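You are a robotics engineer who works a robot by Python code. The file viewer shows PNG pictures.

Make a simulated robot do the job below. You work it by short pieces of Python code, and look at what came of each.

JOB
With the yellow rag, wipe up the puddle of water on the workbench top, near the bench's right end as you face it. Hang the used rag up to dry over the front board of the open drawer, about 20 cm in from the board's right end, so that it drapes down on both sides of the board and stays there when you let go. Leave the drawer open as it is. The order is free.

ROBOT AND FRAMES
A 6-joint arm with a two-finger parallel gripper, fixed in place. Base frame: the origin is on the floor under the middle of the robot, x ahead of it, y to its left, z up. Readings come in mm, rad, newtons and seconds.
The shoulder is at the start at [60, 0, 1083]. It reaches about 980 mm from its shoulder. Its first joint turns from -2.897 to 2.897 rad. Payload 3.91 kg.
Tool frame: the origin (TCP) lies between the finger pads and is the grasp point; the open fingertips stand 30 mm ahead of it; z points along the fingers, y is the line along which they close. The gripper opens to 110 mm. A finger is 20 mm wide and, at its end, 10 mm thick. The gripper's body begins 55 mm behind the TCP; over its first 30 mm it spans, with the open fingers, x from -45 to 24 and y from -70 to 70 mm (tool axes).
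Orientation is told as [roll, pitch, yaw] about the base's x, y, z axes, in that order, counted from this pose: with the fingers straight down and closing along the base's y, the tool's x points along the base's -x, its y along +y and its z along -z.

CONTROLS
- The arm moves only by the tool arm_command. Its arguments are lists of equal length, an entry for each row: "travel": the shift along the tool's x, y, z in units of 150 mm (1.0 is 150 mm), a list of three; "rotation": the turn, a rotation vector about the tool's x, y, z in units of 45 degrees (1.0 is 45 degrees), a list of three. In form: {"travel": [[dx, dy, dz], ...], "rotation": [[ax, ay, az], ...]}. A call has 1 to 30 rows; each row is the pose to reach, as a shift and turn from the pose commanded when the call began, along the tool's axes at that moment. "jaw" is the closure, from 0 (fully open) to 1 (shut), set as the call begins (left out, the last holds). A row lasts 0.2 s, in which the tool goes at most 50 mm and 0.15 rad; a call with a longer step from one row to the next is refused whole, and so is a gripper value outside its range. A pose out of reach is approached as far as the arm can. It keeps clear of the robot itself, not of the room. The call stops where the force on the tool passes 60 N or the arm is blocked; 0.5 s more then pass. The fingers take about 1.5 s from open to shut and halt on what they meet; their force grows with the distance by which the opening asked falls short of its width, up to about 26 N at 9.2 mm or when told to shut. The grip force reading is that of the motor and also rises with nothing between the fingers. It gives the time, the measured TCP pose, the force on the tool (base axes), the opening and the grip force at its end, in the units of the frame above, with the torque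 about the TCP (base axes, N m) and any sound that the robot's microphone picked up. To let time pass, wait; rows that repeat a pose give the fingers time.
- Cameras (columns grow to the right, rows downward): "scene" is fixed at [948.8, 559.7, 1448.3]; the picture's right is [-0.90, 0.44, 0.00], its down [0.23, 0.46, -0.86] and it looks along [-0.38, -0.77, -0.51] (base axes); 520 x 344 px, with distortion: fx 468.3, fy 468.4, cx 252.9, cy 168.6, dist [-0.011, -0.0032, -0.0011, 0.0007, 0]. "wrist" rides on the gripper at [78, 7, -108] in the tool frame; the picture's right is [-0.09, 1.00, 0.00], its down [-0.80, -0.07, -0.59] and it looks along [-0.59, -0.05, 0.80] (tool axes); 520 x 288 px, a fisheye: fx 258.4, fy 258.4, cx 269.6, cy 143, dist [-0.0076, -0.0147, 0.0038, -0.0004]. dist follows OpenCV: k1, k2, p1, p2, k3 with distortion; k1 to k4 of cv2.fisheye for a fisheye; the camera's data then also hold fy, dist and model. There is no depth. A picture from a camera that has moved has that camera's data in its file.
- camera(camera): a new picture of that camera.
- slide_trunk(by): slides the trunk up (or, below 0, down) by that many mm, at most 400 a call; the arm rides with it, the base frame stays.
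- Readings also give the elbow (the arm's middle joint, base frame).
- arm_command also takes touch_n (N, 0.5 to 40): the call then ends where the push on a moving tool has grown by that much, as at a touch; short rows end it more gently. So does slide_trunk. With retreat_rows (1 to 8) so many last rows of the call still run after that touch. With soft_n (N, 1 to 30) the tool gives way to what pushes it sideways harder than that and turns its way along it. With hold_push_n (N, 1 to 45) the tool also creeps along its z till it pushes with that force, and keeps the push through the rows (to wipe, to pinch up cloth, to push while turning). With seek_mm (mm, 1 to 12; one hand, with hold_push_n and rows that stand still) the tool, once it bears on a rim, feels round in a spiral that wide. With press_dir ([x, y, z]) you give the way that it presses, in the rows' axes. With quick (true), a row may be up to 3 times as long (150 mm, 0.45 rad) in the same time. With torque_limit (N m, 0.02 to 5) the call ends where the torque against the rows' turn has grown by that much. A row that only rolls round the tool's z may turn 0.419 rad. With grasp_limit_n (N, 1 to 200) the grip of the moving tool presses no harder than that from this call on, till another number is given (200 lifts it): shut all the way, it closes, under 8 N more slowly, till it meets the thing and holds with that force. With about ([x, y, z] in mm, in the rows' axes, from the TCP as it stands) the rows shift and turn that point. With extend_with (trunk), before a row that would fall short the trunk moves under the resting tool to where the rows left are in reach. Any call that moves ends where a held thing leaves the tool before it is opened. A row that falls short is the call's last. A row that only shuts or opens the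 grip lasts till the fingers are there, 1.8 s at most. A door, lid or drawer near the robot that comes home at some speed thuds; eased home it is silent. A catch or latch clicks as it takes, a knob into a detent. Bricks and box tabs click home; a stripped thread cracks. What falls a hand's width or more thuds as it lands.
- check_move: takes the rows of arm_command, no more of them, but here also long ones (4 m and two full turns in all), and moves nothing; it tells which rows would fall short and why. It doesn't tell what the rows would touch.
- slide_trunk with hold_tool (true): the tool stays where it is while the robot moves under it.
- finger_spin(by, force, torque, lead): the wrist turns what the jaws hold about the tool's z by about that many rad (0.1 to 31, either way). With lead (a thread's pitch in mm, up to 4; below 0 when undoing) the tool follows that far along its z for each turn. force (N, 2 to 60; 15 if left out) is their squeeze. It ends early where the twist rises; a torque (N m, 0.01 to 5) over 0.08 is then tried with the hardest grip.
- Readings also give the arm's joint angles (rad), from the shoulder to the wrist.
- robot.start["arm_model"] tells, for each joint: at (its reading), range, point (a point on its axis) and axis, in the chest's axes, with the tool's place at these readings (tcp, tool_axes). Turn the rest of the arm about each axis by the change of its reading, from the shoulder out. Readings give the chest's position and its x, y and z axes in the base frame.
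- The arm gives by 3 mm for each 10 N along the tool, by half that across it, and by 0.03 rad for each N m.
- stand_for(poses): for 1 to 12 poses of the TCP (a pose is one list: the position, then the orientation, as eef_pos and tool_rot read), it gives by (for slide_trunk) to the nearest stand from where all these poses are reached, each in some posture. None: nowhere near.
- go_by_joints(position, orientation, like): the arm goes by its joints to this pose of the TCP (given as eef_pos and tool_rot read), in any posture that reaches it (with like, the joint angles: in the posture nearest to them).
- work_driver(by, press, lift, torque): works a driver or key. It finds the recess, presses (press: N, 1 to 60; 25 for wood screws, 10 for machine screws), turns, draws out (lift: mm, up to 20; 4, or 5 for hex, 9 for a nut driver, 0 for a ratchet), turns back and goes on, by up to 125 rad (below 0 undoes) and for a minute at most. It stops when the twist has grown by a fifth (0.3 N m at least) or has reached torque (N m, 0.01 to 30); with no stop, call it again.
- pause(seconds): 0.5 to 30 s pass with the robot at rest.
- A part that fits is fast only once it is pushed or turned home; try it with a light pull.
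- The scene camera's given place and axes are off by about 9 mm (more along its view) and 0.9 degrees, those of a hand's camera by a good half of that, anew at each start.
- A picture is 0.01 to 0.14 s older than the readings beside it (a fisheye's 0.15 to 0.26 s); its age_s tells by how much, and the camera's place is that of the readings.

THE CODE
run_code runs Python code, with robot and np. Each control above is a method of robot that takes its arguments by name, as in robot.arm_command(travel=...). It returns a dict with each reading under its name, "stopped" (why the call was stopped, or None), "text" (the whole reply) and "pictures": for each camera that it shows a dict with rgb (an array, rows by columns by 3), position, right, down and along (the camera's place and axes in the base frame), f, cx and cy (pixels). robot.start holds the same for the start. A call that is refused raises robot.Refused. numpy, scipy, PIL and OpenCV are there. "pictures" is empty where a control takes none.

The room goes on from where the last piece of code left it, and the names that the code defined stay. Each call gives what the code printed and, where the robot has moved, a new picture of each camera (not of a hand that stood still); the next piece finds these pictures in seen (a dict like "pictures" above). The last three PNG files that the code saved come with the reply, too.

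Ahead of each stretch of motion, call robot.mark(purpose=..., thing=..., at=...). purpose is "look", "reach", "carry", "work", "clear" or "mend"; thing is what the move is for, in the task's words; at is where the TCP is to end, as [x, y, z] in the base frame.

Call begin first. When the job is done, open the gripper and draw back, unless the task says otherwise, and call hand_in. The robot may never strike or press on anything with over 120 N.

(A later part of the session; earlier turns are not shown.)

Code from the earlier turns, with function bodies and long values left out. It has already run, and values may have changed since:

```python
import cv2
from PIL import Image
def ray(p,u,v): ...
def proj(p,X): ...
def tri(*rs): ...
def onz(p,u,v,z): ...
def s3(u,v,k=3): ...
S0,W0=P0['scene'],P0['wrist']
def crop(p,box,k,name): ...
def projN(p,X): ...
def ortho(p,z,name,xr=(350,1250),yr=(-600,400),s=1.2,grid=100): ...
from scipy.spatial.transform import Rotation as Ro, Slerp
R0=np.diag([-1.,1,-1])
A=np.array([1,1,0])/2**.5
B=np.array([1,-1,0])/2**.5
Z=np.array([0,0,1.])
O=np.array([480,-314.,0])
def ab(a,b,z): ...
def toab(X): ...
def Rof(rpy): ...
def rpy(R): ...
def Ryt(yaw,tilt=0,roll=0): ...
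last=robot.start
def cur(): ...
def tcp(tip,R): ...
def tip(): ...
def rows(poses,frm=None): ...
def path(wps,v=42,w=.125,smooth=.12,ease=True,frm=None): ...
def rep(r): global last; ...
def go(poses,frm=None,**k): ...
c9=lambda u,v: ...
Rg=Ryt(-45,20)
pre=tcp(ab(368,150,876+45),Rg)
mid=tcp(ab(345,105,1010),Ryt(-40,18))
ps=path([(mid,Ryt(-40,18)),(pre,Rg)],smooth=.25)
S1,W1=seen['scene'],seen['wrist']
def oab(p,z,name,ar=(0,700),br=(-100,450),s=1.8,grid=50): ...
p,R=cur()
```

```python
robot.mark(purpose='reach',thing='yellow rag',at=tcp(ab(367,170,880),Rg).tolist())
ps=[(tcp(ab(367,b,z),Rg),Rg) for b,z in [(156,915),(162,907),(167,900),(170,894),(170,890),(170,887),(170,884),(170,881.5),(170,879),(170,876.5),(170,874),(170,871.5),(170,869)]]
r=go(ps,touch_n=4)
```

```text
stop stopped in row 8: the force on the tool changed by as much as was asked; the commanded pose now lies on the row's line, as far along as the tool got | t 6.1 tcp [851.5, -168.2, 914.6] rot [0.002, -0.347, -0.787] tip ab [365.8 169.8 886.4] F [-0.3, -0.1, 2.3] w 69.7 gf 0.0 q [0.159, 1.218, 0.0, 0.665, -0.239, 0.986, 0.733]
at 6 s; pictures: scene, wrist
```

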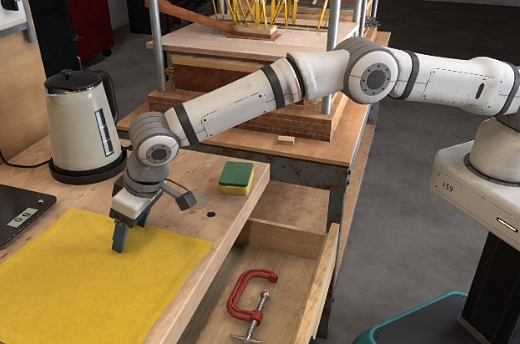

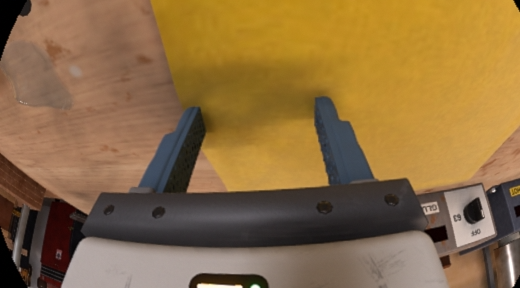

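```python
S2,W2=seen['scene'],seen['wrist']
robot.mark(purpose='reach',thing='yellow rag',at=last['eef_pos'])
z3=lambda n:dict(travel=[[0,0,0]]*n,rotation=[[0,0,0]]*n)
r=rep(robot.arm_command(**z3(2),hold_push_n=6));
r=rep(robot.arm_command(**z3(1),hold_push_n=6,jaw=1));print(r['text'])
```

```text
stop None | t 6.7 tcp [851.3, -168.2, 914.4] rot [0.002, -0.349, -0.787] tip ab [365.7 169.7 886.2] F [-0.7, -0.1, 5.4] w 69.7 gf 0.0 q [0.159, 1.218, 0.0, 0.665, -0.241, 0.984, 0.733]
stop None | t 8.9 tcp [853.5, -166.9, 914.4] rot [0.002, -0.347, -0.783] tip ab [368.2 170.3 886.2] F [0.1, 0.7, 7.0] w 5.1 gf 25.3 q [0.159, 1.223, 0.0, 0.658, -0.241, 0.988, 0.731]
clock: 8.9
eef_pos: [853.5, -166.9, 914.4]
tool_rot: [0.002, -0.347, -0.783]
force: [0.1, 0.7, 7.0]
moment: [0.04, -0.01, 0.02]
gripper_width: 5.1
grasp_force: 25.3
joint angles: [0.159, 1.223, 0.0, 0.658, -0.241, 0.988, 0.731]
elbow: [443.6, -59.0, 1184.4]
joints allow a turn about the tool's z of: [2.269, -3.665]
trunk travel left (down, up): [-508.0, 102.0]
chest position: [0.1, 0.9, 1083.0]
chest axes: [[1.0, 0.0001, 0.0003], [-0.0001, 1.0, -0.0002], [-0.0003, 0.0002, 1.0]]
at 9 s; pictures: scene, wrist
```

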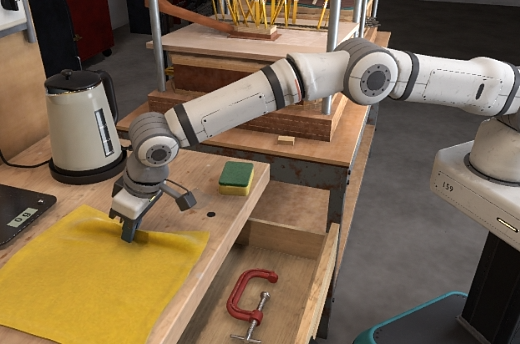

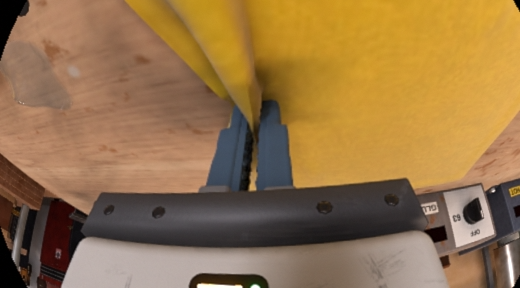

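```python
S3,W3=seen['scene'],seen['wrist']
crop(W3,(0,0,520,288),3,'b.png');crop(S3,(0,150,270,344),5,'c.png')
im=np.hstack([oab(p,880,None,ar=(100,300),br=(0,200),s=2.5,grid=20) for p in (W0,W1,W2)]);Image.fromarray(im).save('a.png')
```

```text
at 9 s; pictures: b.png, c.png, a.png
```

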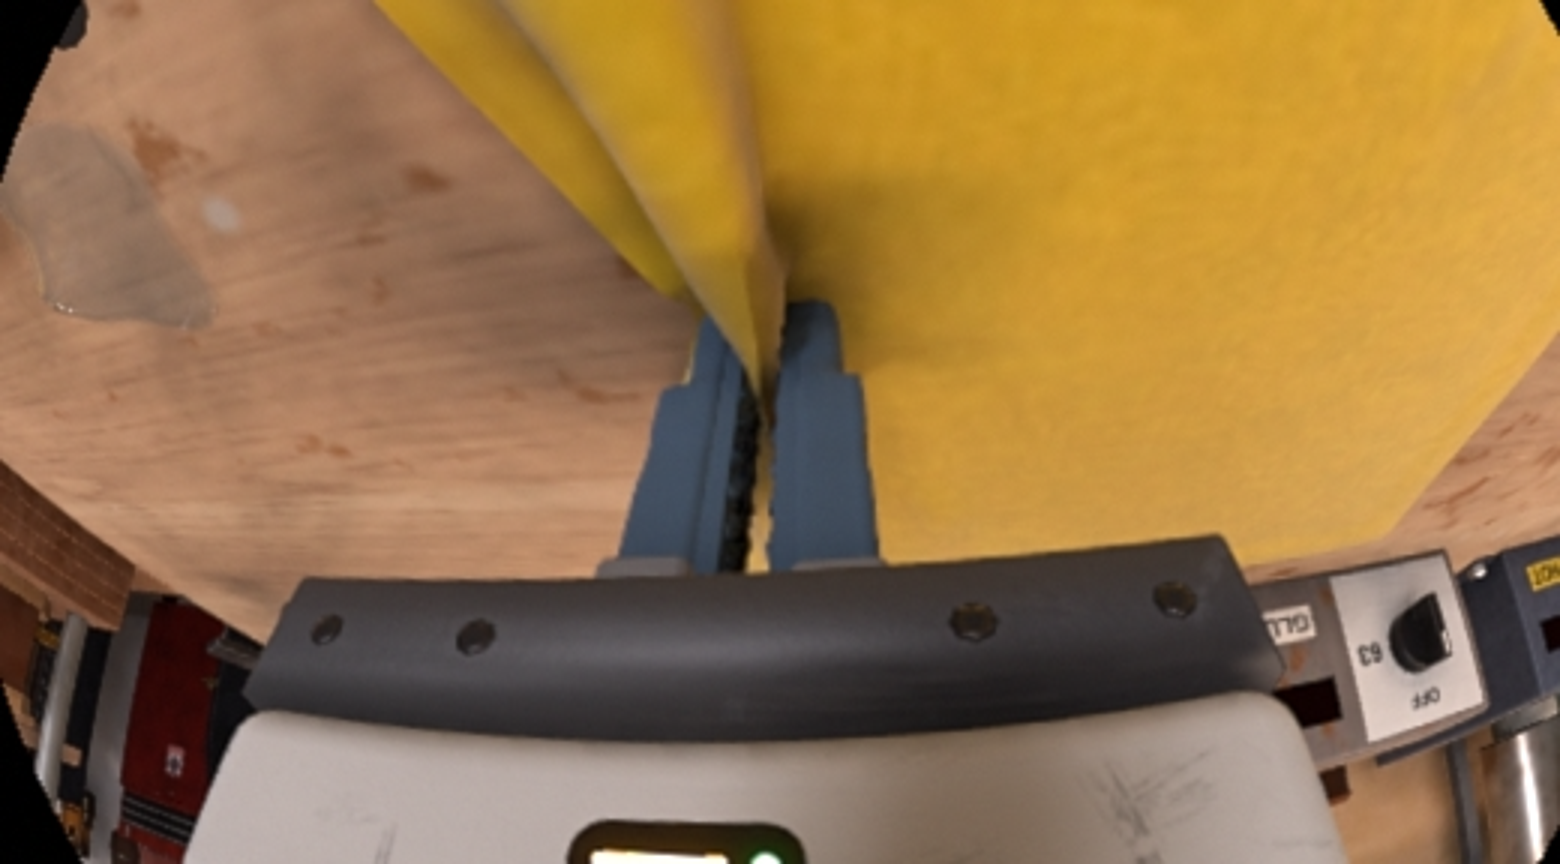

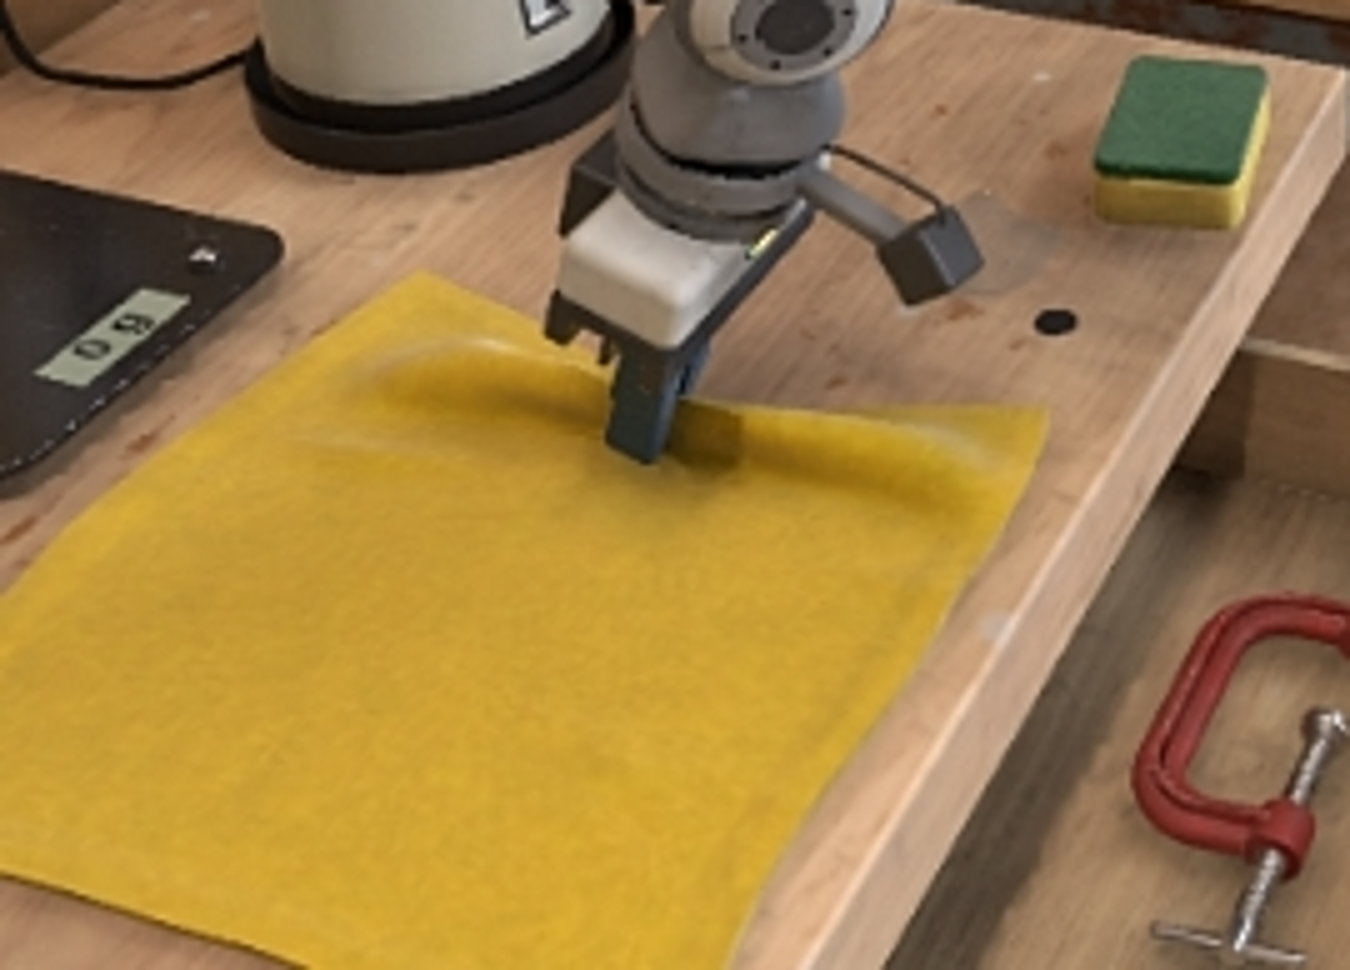

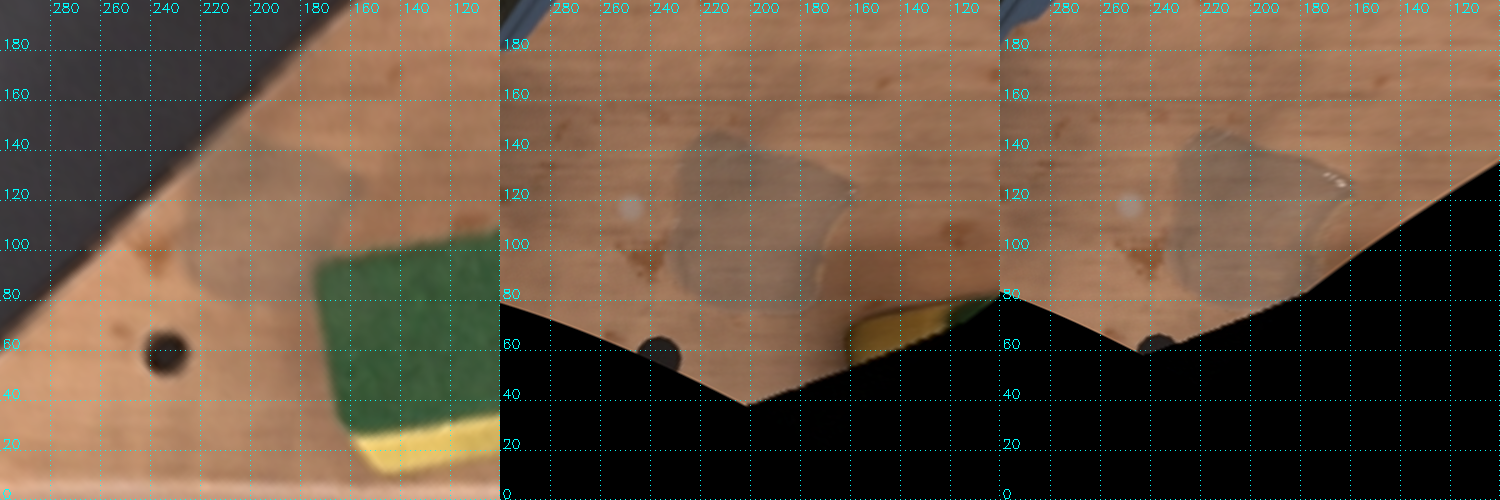

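```python
Rw=Ryt(-78,0)
g=tcp(ab(238,132,892),Rw)
robot.mark(purpose='carry',thing='yellow rag',at=g.tolist())
R1=Ryt(-52,16);R2=Ryt(-70,5)
ps=path([(tcp(ab(350,152,940),R1),R1),(tcp(ab(280,128,940),R2),R2),(g,Rw)],v=24,w=.09,smooth=.3)
print(len(ps),robot.check_move(**rows(ps))['text'])
r=go(ps)
```

```text
12 every row is in reach
stop None | t 11.8 tcp [739.5, -241.8, 919.7] rot [0.001, 0.002, -1.362] tip ab [234.6 132.4 889.7] F [0.5, 0.6, 0.9] w 4.8 gf 26.0 q [0.34, 1.07, 0.0, 0.927, 0.003, 1.143, 1.019]
at 12 s; pictures: scene, wrist
```

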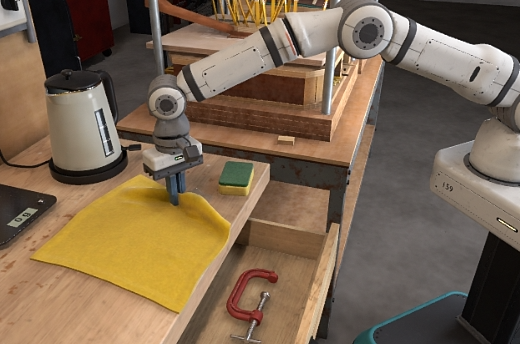

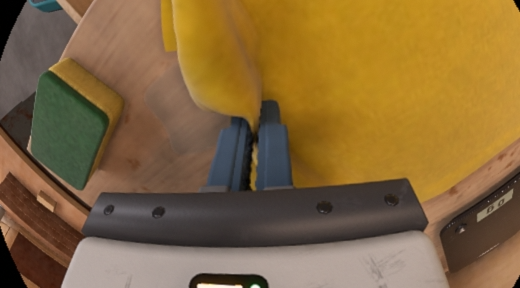

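```python
S4,W4=seen['scene'],seen['wrist']
crop(W4,(0,0,520,288),3,'b.png');crop(S4,(0,130,290,330),5,'c.png')
oab(W4,880,'a.png',ar=(0,500),br=(-100,350),s=2.2);
```

```text
at 12 s; pictures: b.png, c.png, a.png
```

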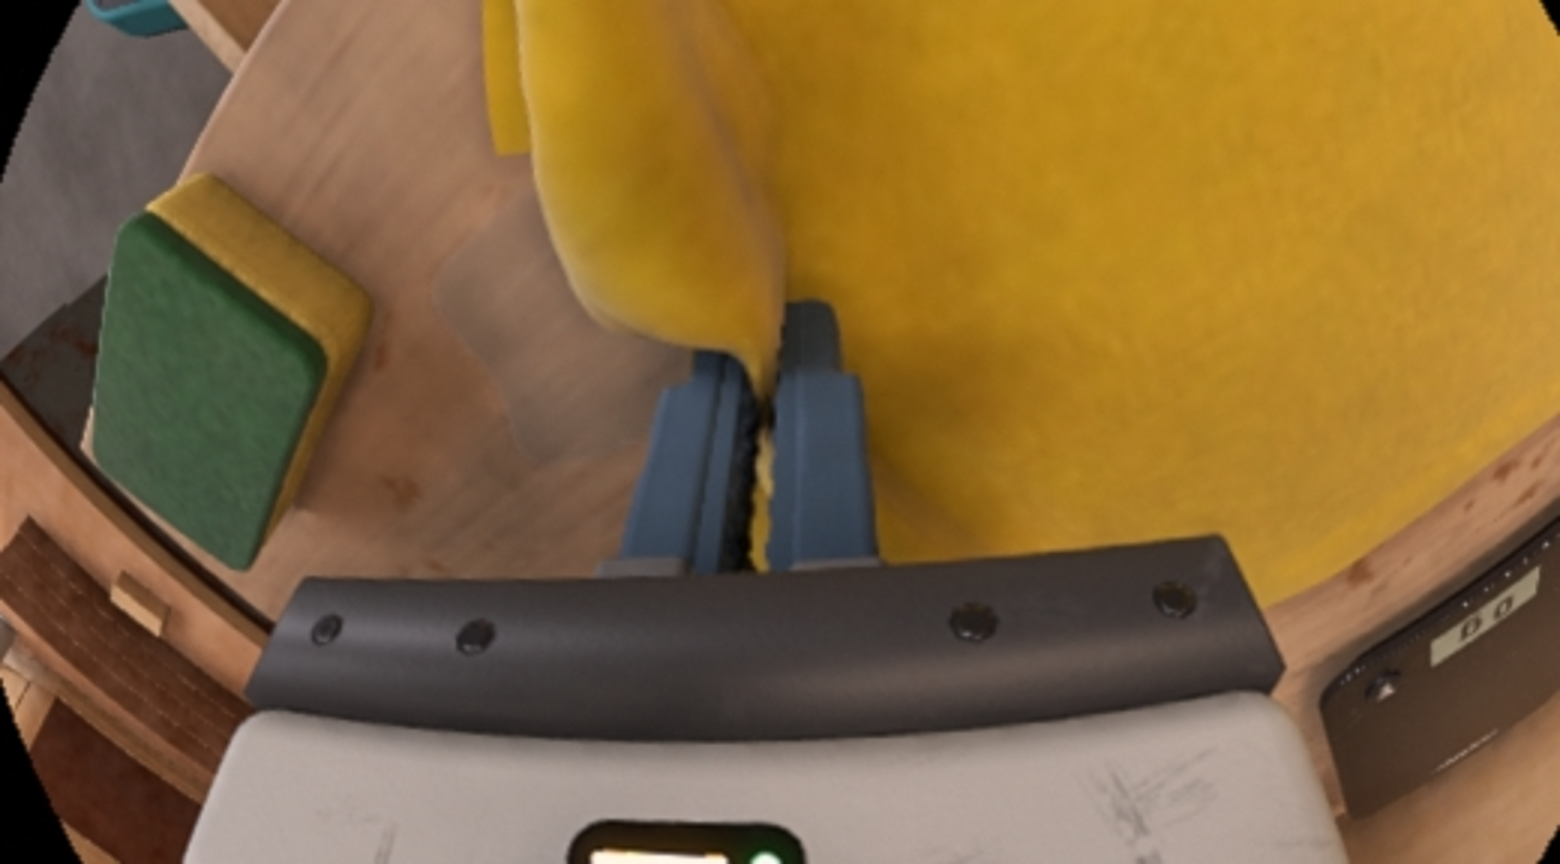

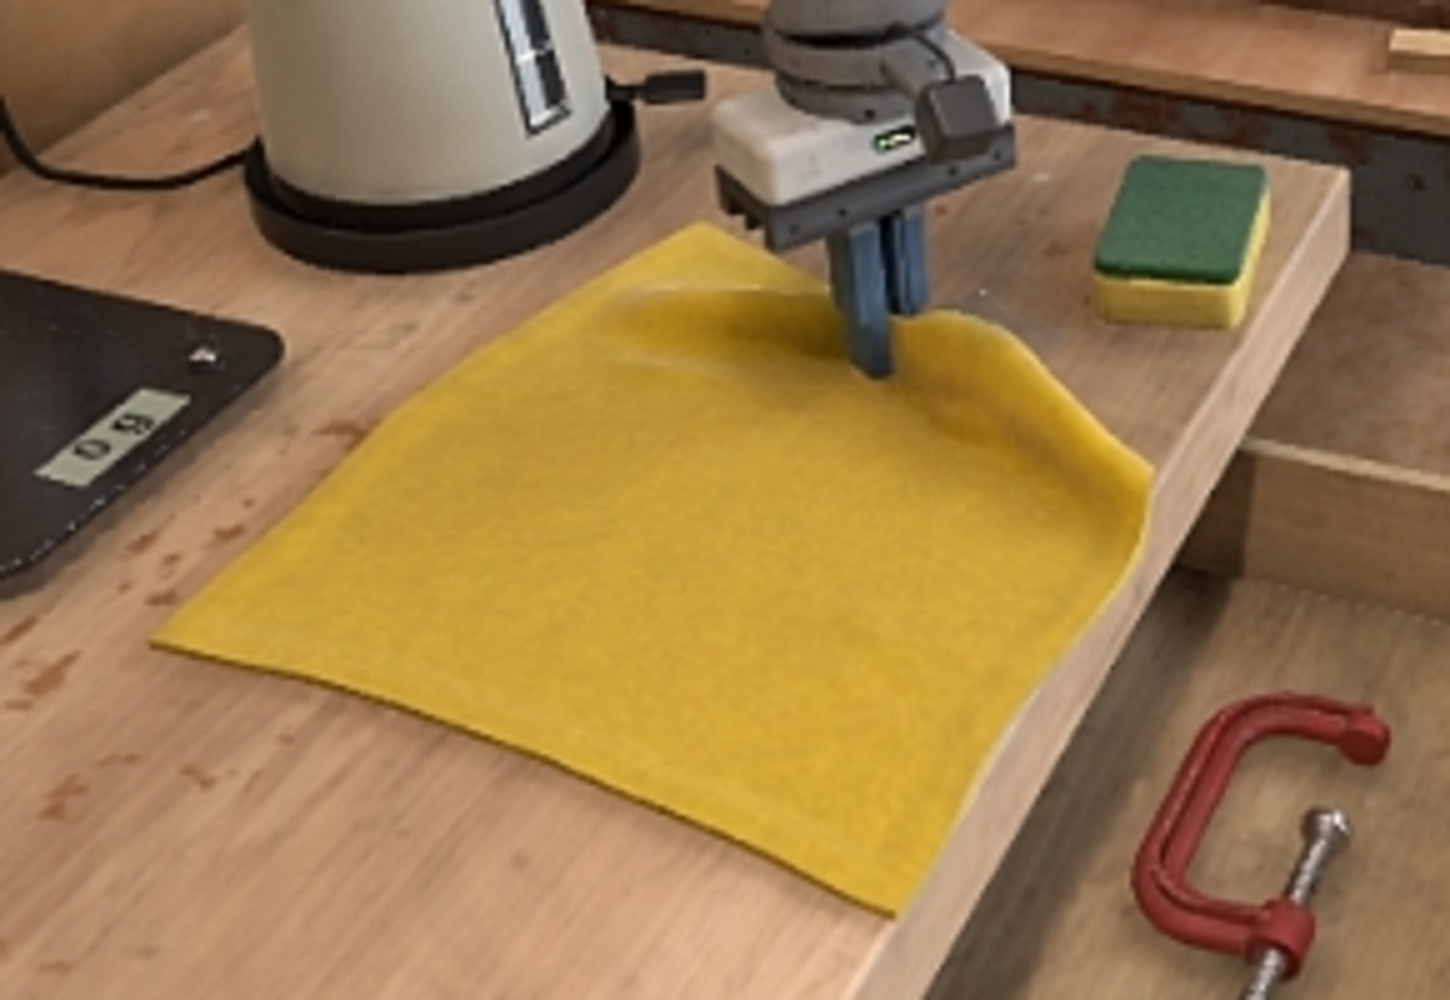

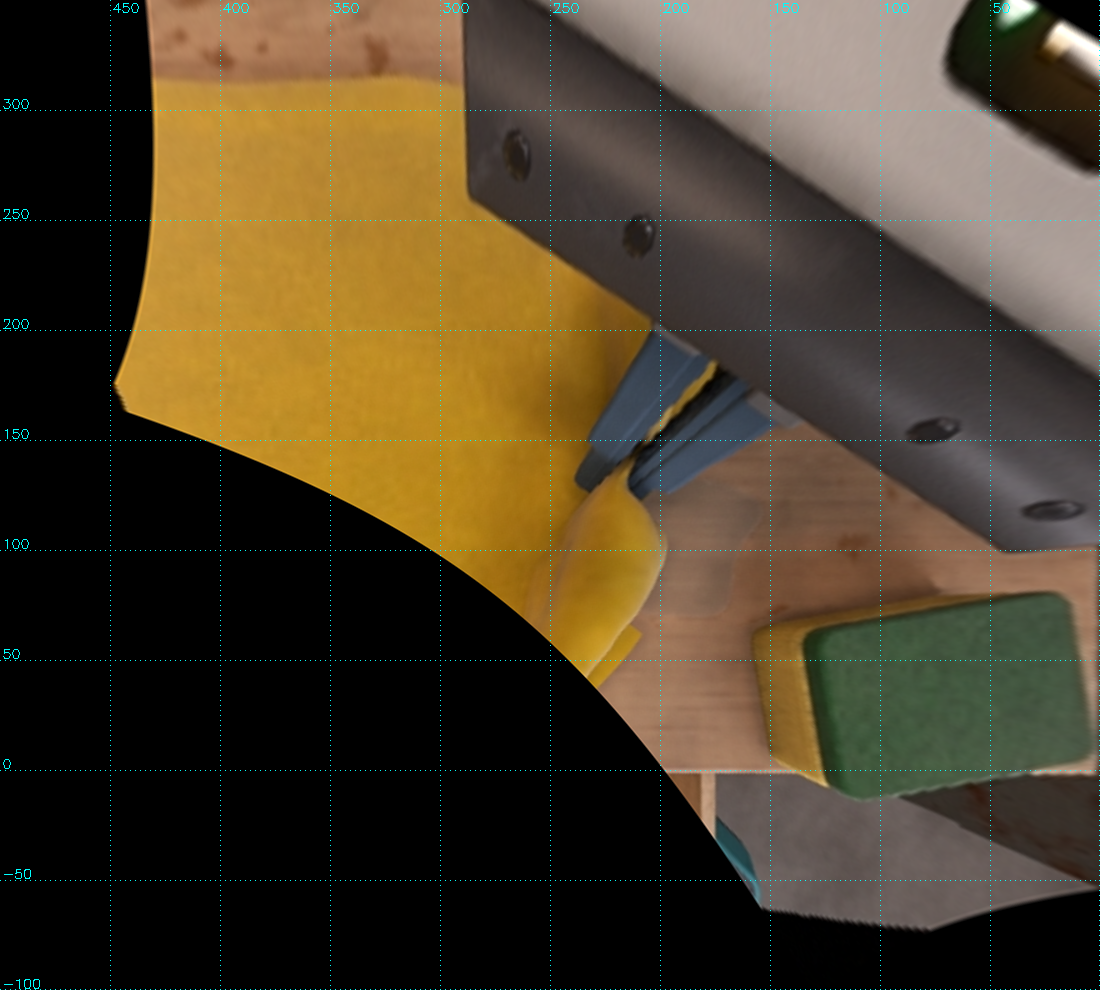

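```python
robot.mark(purpose='work',thing='puddle of water',at=tcp(ab(185,80,883),Rw).tolist())
r=go([(tcp(ab(a,b,z),Rw),Rw) for a,b,z in [(232,136,888.5),(229,140,887.5),(227,143,887),(227,143,887)]],hold_push_n=6)
def resample(pts,step):
    pts=np.array(pts,float);out=[]
    for p,q in zip(pts[:-1],pts[1:]):
        n=max(1,int(round(np.linalg.norm(q-p)/step)))
        out+=[p+(q-p)*(i+1)/n for i in range(n)]
    return out
zt=tip()[2]
if last['force'][2]>3:
    pts=resample([toab(tip())[:2],(226,84),(219,77),(212,84),(212,137),(205,143),(198,134),(198,84),(193,77),(186,81)],11)
    print(len(pts))
    r=go([(tcp(ab(a,b,zt),Rw),Rw) for a,b in pts],hold_push_n=6)
```

```text
stop None | t 12.7 tcp [743.7, -252.0, 914.0] rot [0.003, 0.003, -1.362] tip ab [230.4 142.6 884. ] F [0.6, 2.7, 5.8] w 4.8 gf 25.9 q [0.356, 1.098, 0.0, 0.881, 0.005, 1.162, 1.004]
21
stop None | t 17.4 tcp [667.3, -240.1, 914.5] rot [0.003, -0.004, -1.36] tip ab [184.7  80.3 884.5] F [2.2, 2.2, 6.2] w 4.8 gf 25.9 q [0.377, 0.883, 0.0, 1.323, 0.0, 0.932, 0.984]
at 17 s; pictures: scene, wrist
```

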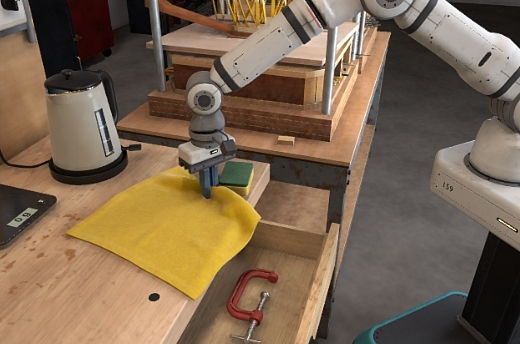

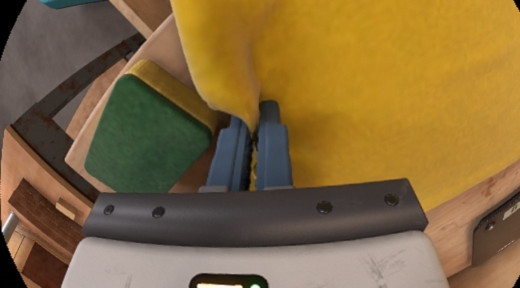

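```python
S5,W5=seen['scene'],seen['wrist']
crop(W5,(60,0,360,200),5,'b.png');crop(S5,(0,130,290,330),5,'c.png')
```

```text
at 17 s; pictures: b.png, c.png
```

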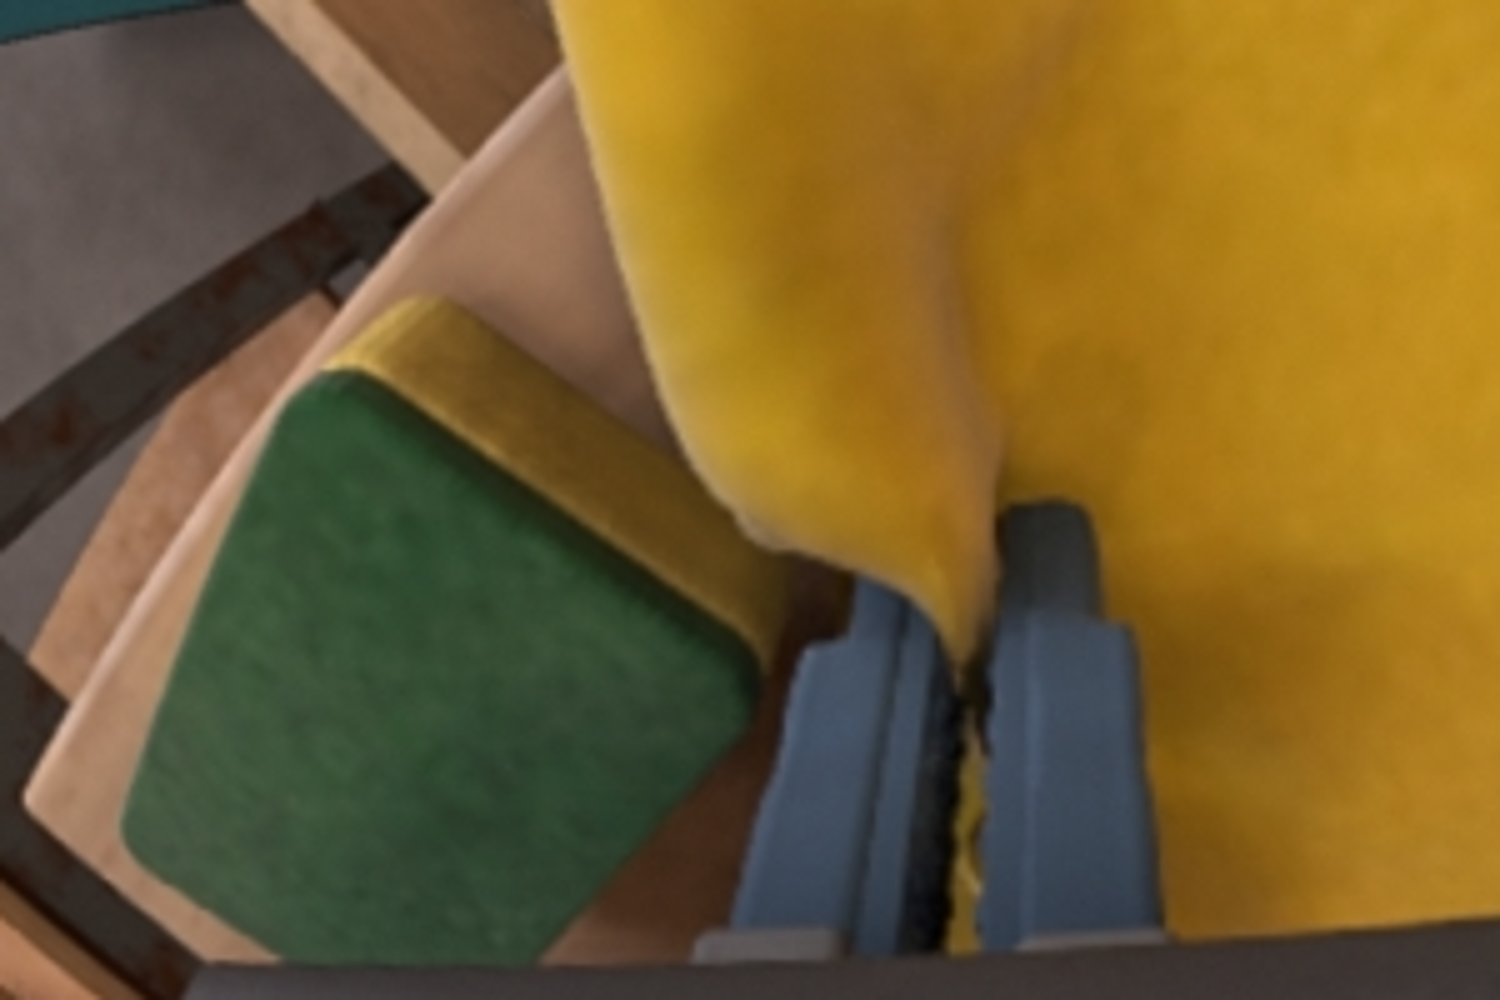

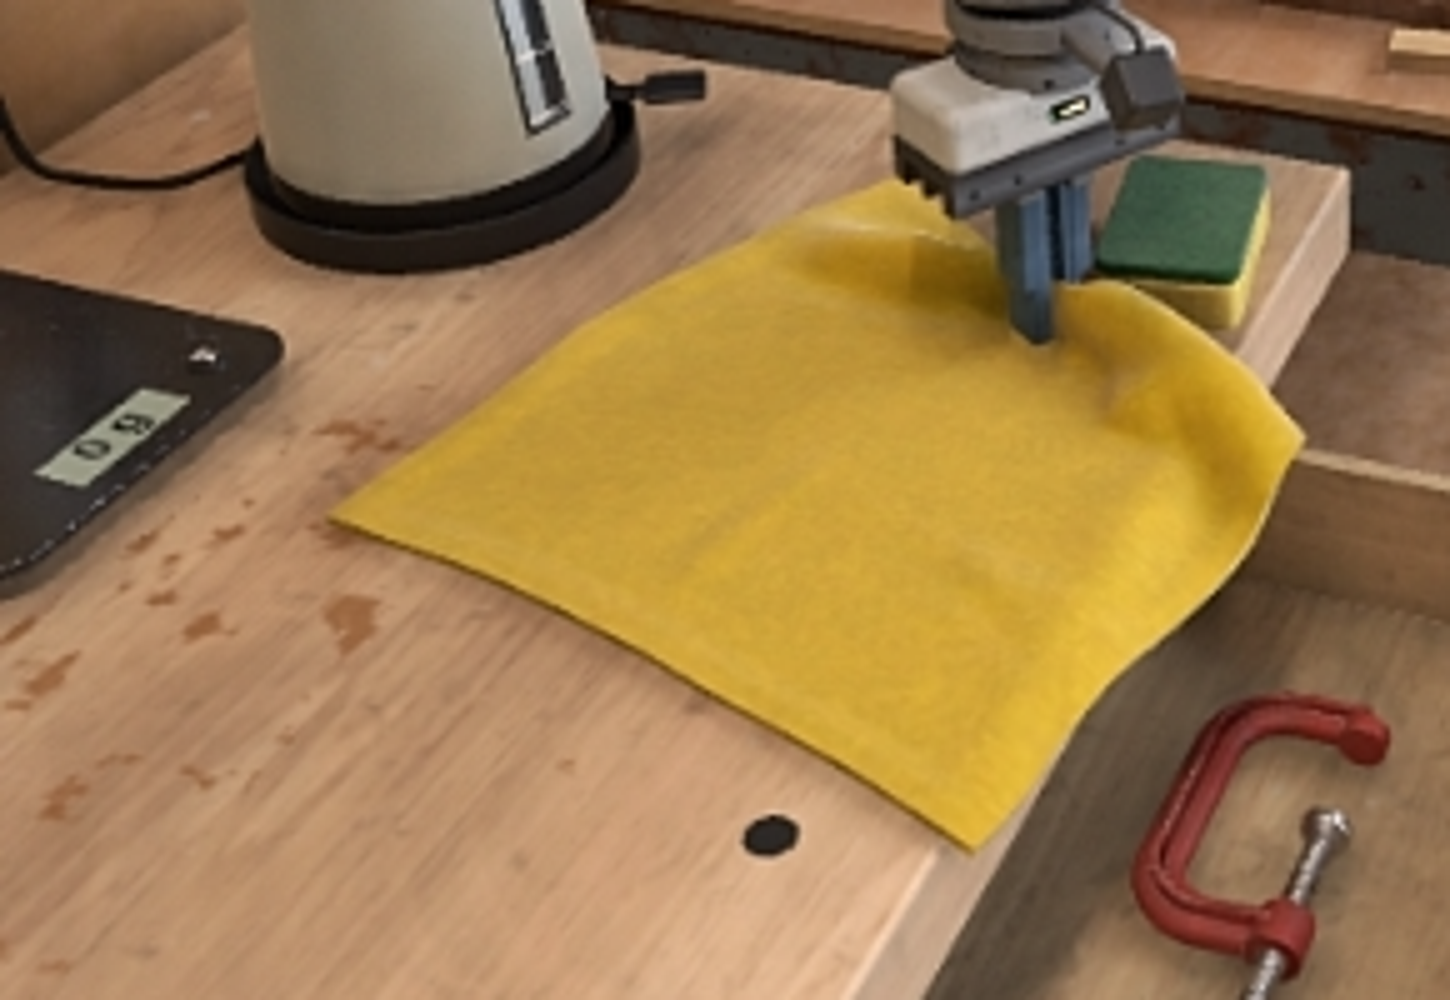

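```python
zt=tip()[2]
pts=resample([toab(tip())[:2],(181,86),(183,130),(177,137),(171,129),(172,102),(163,114),(158,126),(162,140),(174,150)],10)
yaws=np.interp(np.arange(len(pts)),[0,9],[-78,-92])
print(len(pts))
robot.mark(purpose='work',thing='puddle of water',at=tcp(ab(174,150,zt),Rw).tolist())
r=go([(tcp(ab(a,b,zt),Ryt(y)),Ryt(y)) for (a,b),y in zip(pts,yaws)],hold_push_n=6)
```

```text
16
stop None | t 21.0 tcp [709.3, -300.0, 915.0] rot [-0.003, 0.002, -1.607] tip ab [172.  152.1 885. ] F [-2.9, -0.2, 5.9] w 4.8 gf 26.7 q [0.431, 1.056, 0.0, 0.969, 0.0, 1.122, 1.176]
at 21 s; pictures: scene, wrist
```

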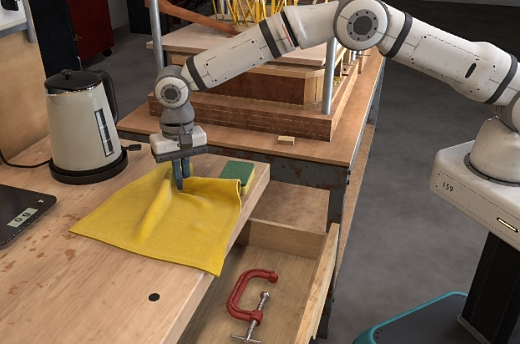

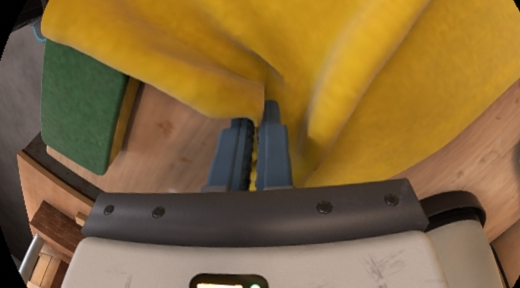

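```python
S6,W6=seen['scene'],seen['wrist']
crop(W6,(0,0,520,288),3,'b.png');crop(S6,(60,130,290,300),6,'c.png')
im=np.hstack([cv2.resize(p['rgb'][150:215,200:280],None,fx=9,fy=9,interpolation=cv2.INTER_CUBIC) for p in (S0,S6)]);Image.fromarray(im).save('a.png')
```

```text
at 21 s; pictures: b.png, c.png, a.png
```

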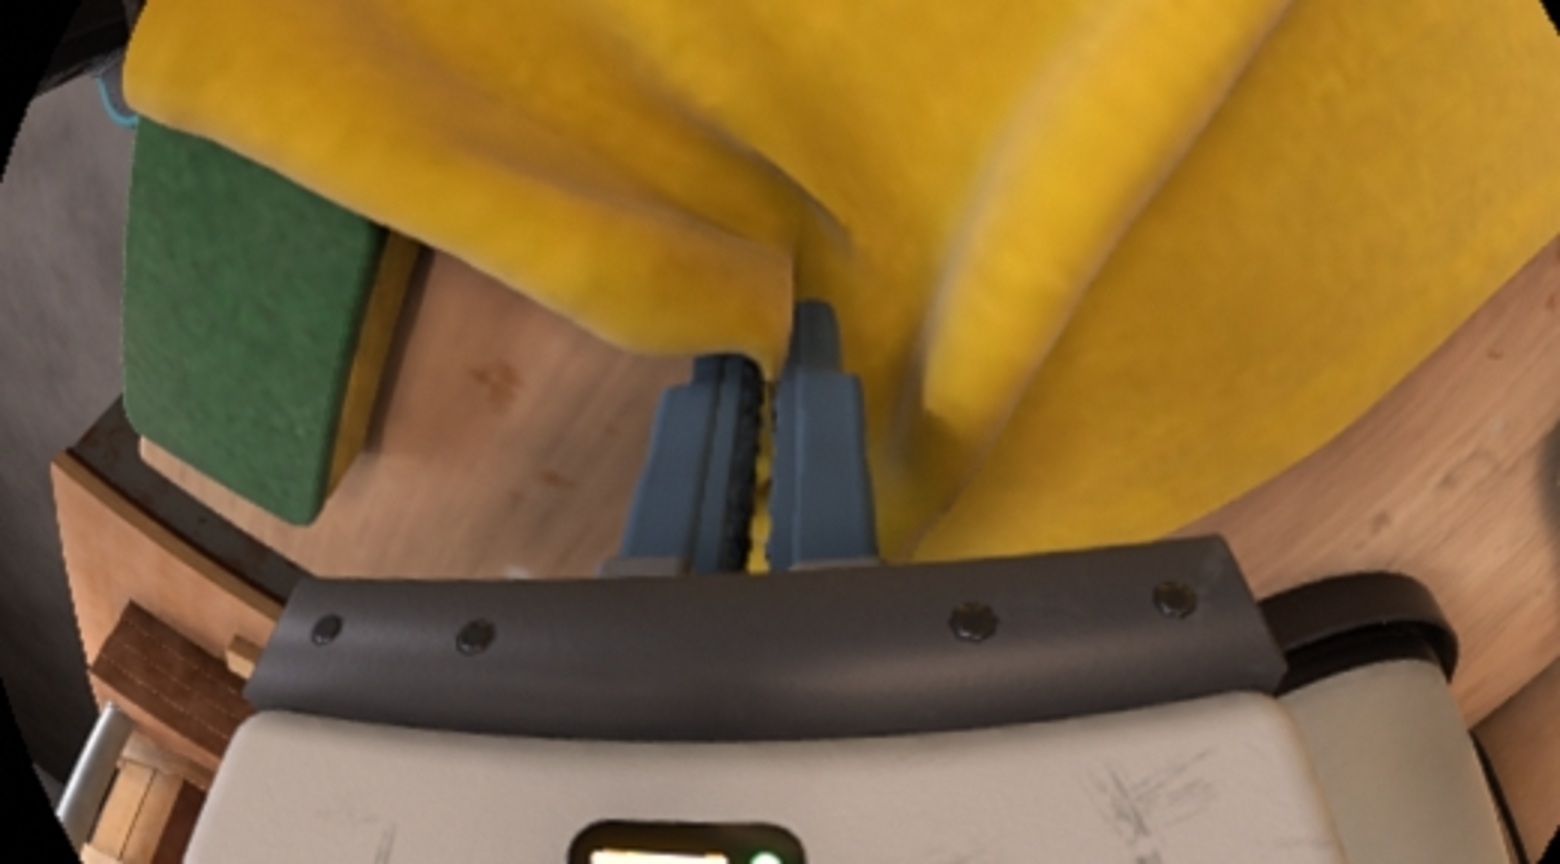

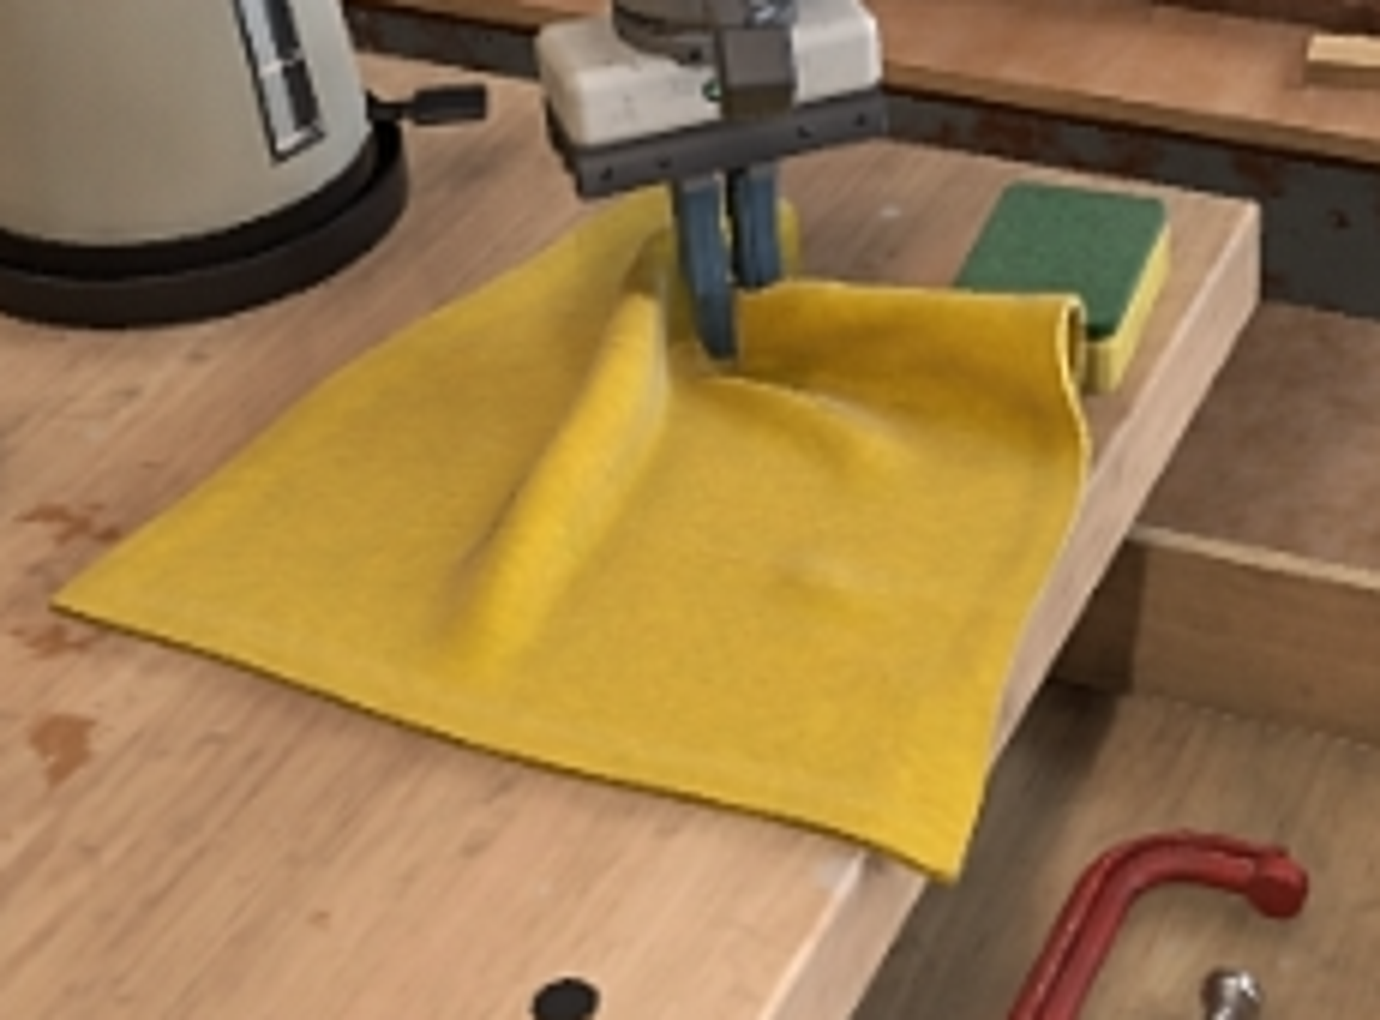

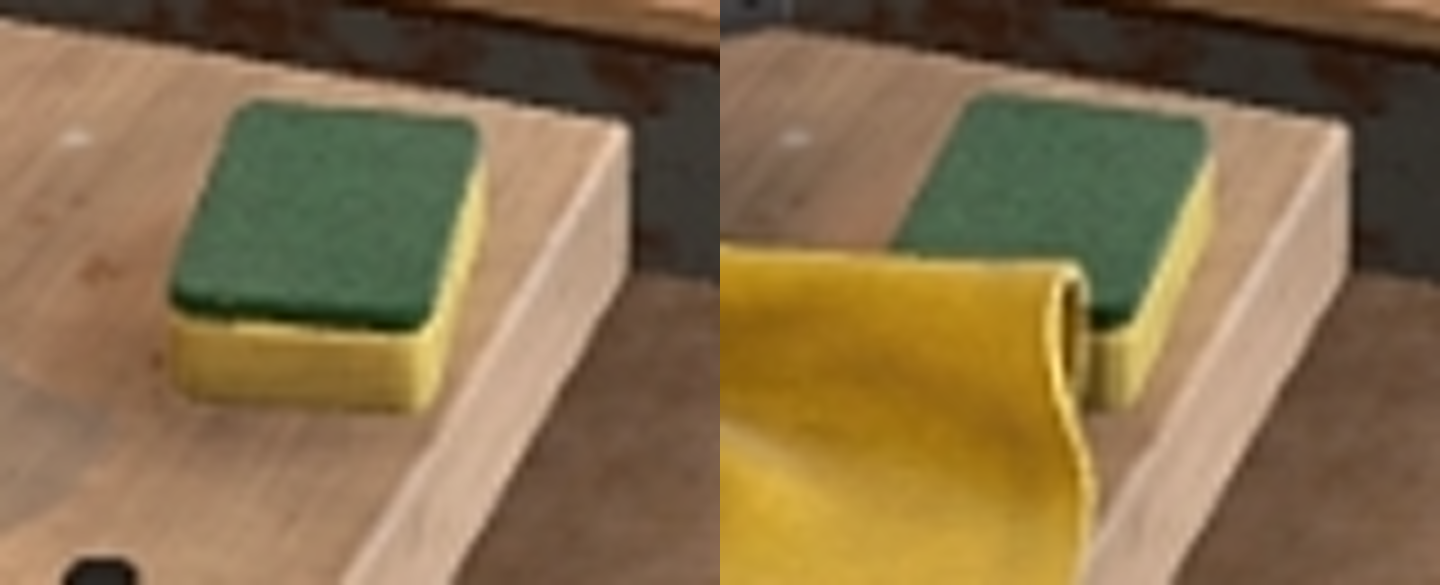

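```python
R1=Ryt(-92,0);R2=Ryt(-66,0)
g=tcp(ab(305,115,1085),R2)
robot.mark(purpose='carry',thing='yellow rag',at=g.tolist())
ps=path([(tcp(ab(232,150,945),R1),R1),(g,R2)],v=24,w=.08,smooth=.3)
print(len(ps),robot.check_move(**rows(ps))['text'])
r=go(ps)
S7,W7=r['pictures'].get('scene'),r['pictures'].get('wrist')
```

```text
13 every row is in reach
stop None | t 24.2 tcp [776.8, -177.0, 1109.0] rot [-0.002, -0.004, -1.156] tip ab [ 306.6  113.1 1079. ] F [-0.3, 0.3, 0.1] w 4.4 gf 26.1 q [0.241, 1.201, 0.0, 0.134, -0.005, 1.806, 0.915]
at 24 s; pictures: scene, wrist
```

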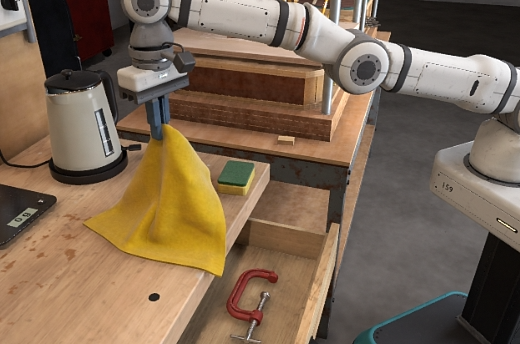

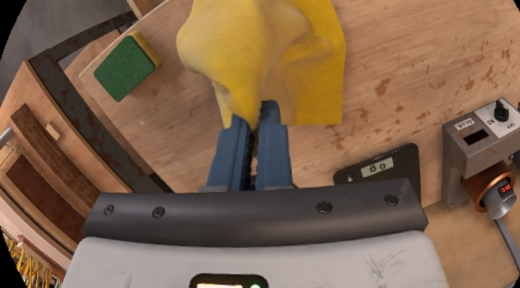

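```python
S7,W7=seen['scene'],seen['wrist']
pud=[(228,140),(210,146),(195,138),(172,132),(156,122),(168,102),(171,78),(185,73),(210,75),(228,86),(231,114)]
def cropp(p,box,k,name,pts):
    im=np.array(Image.fromarray(p['rgb']).crop(box).resize(((box[2]-box[0])*k,(box[3]-box[1])*k),Image.BICUBIC))
    for X in pts:
        u=(proj(p,X)-box[:2]+.5)*k;cv2.circle(im,tuple(int(x) for x in u),2,(0,255,255),-1)
    Image.fromarray(im).save(name)
cropp(W7,(80,0,260,160),7,'a.png',[ab(a,b,880) for a,b in pud]);crop(S7,(60,90,290,300),5,'c.png')
print(last['text'])
```

```text
clock: 24.2
eef_pos: [776.8, -177.0, 1109.0]
tool_rot: [-0.002, -0.004, -1.156]
force: [-0.3, 0.3, 0.1]
moment: [0.01, -0.03, -0.07]
gripper_width: 4.4
grasp_force: 26.1
joint angles: [0.241, 1.201, 0.0, 0.134, -0.005, 1.806, 0.915]
elbow: [435.2, -95.1, 1191.1]
joints allow a turn about the tool's z of: [2.094, -3.84]
trunk travel left (down, up): [-508.0, 102.0]
chest position: [1.3, 0.3, 1081.9]
chest axes: [[1.0, 0.0, -0.0003], [0.0, 1.0, 0.0], [0.0003, 0.0, 1.0]]
at 24 s; pictures: a.png, c.png
```

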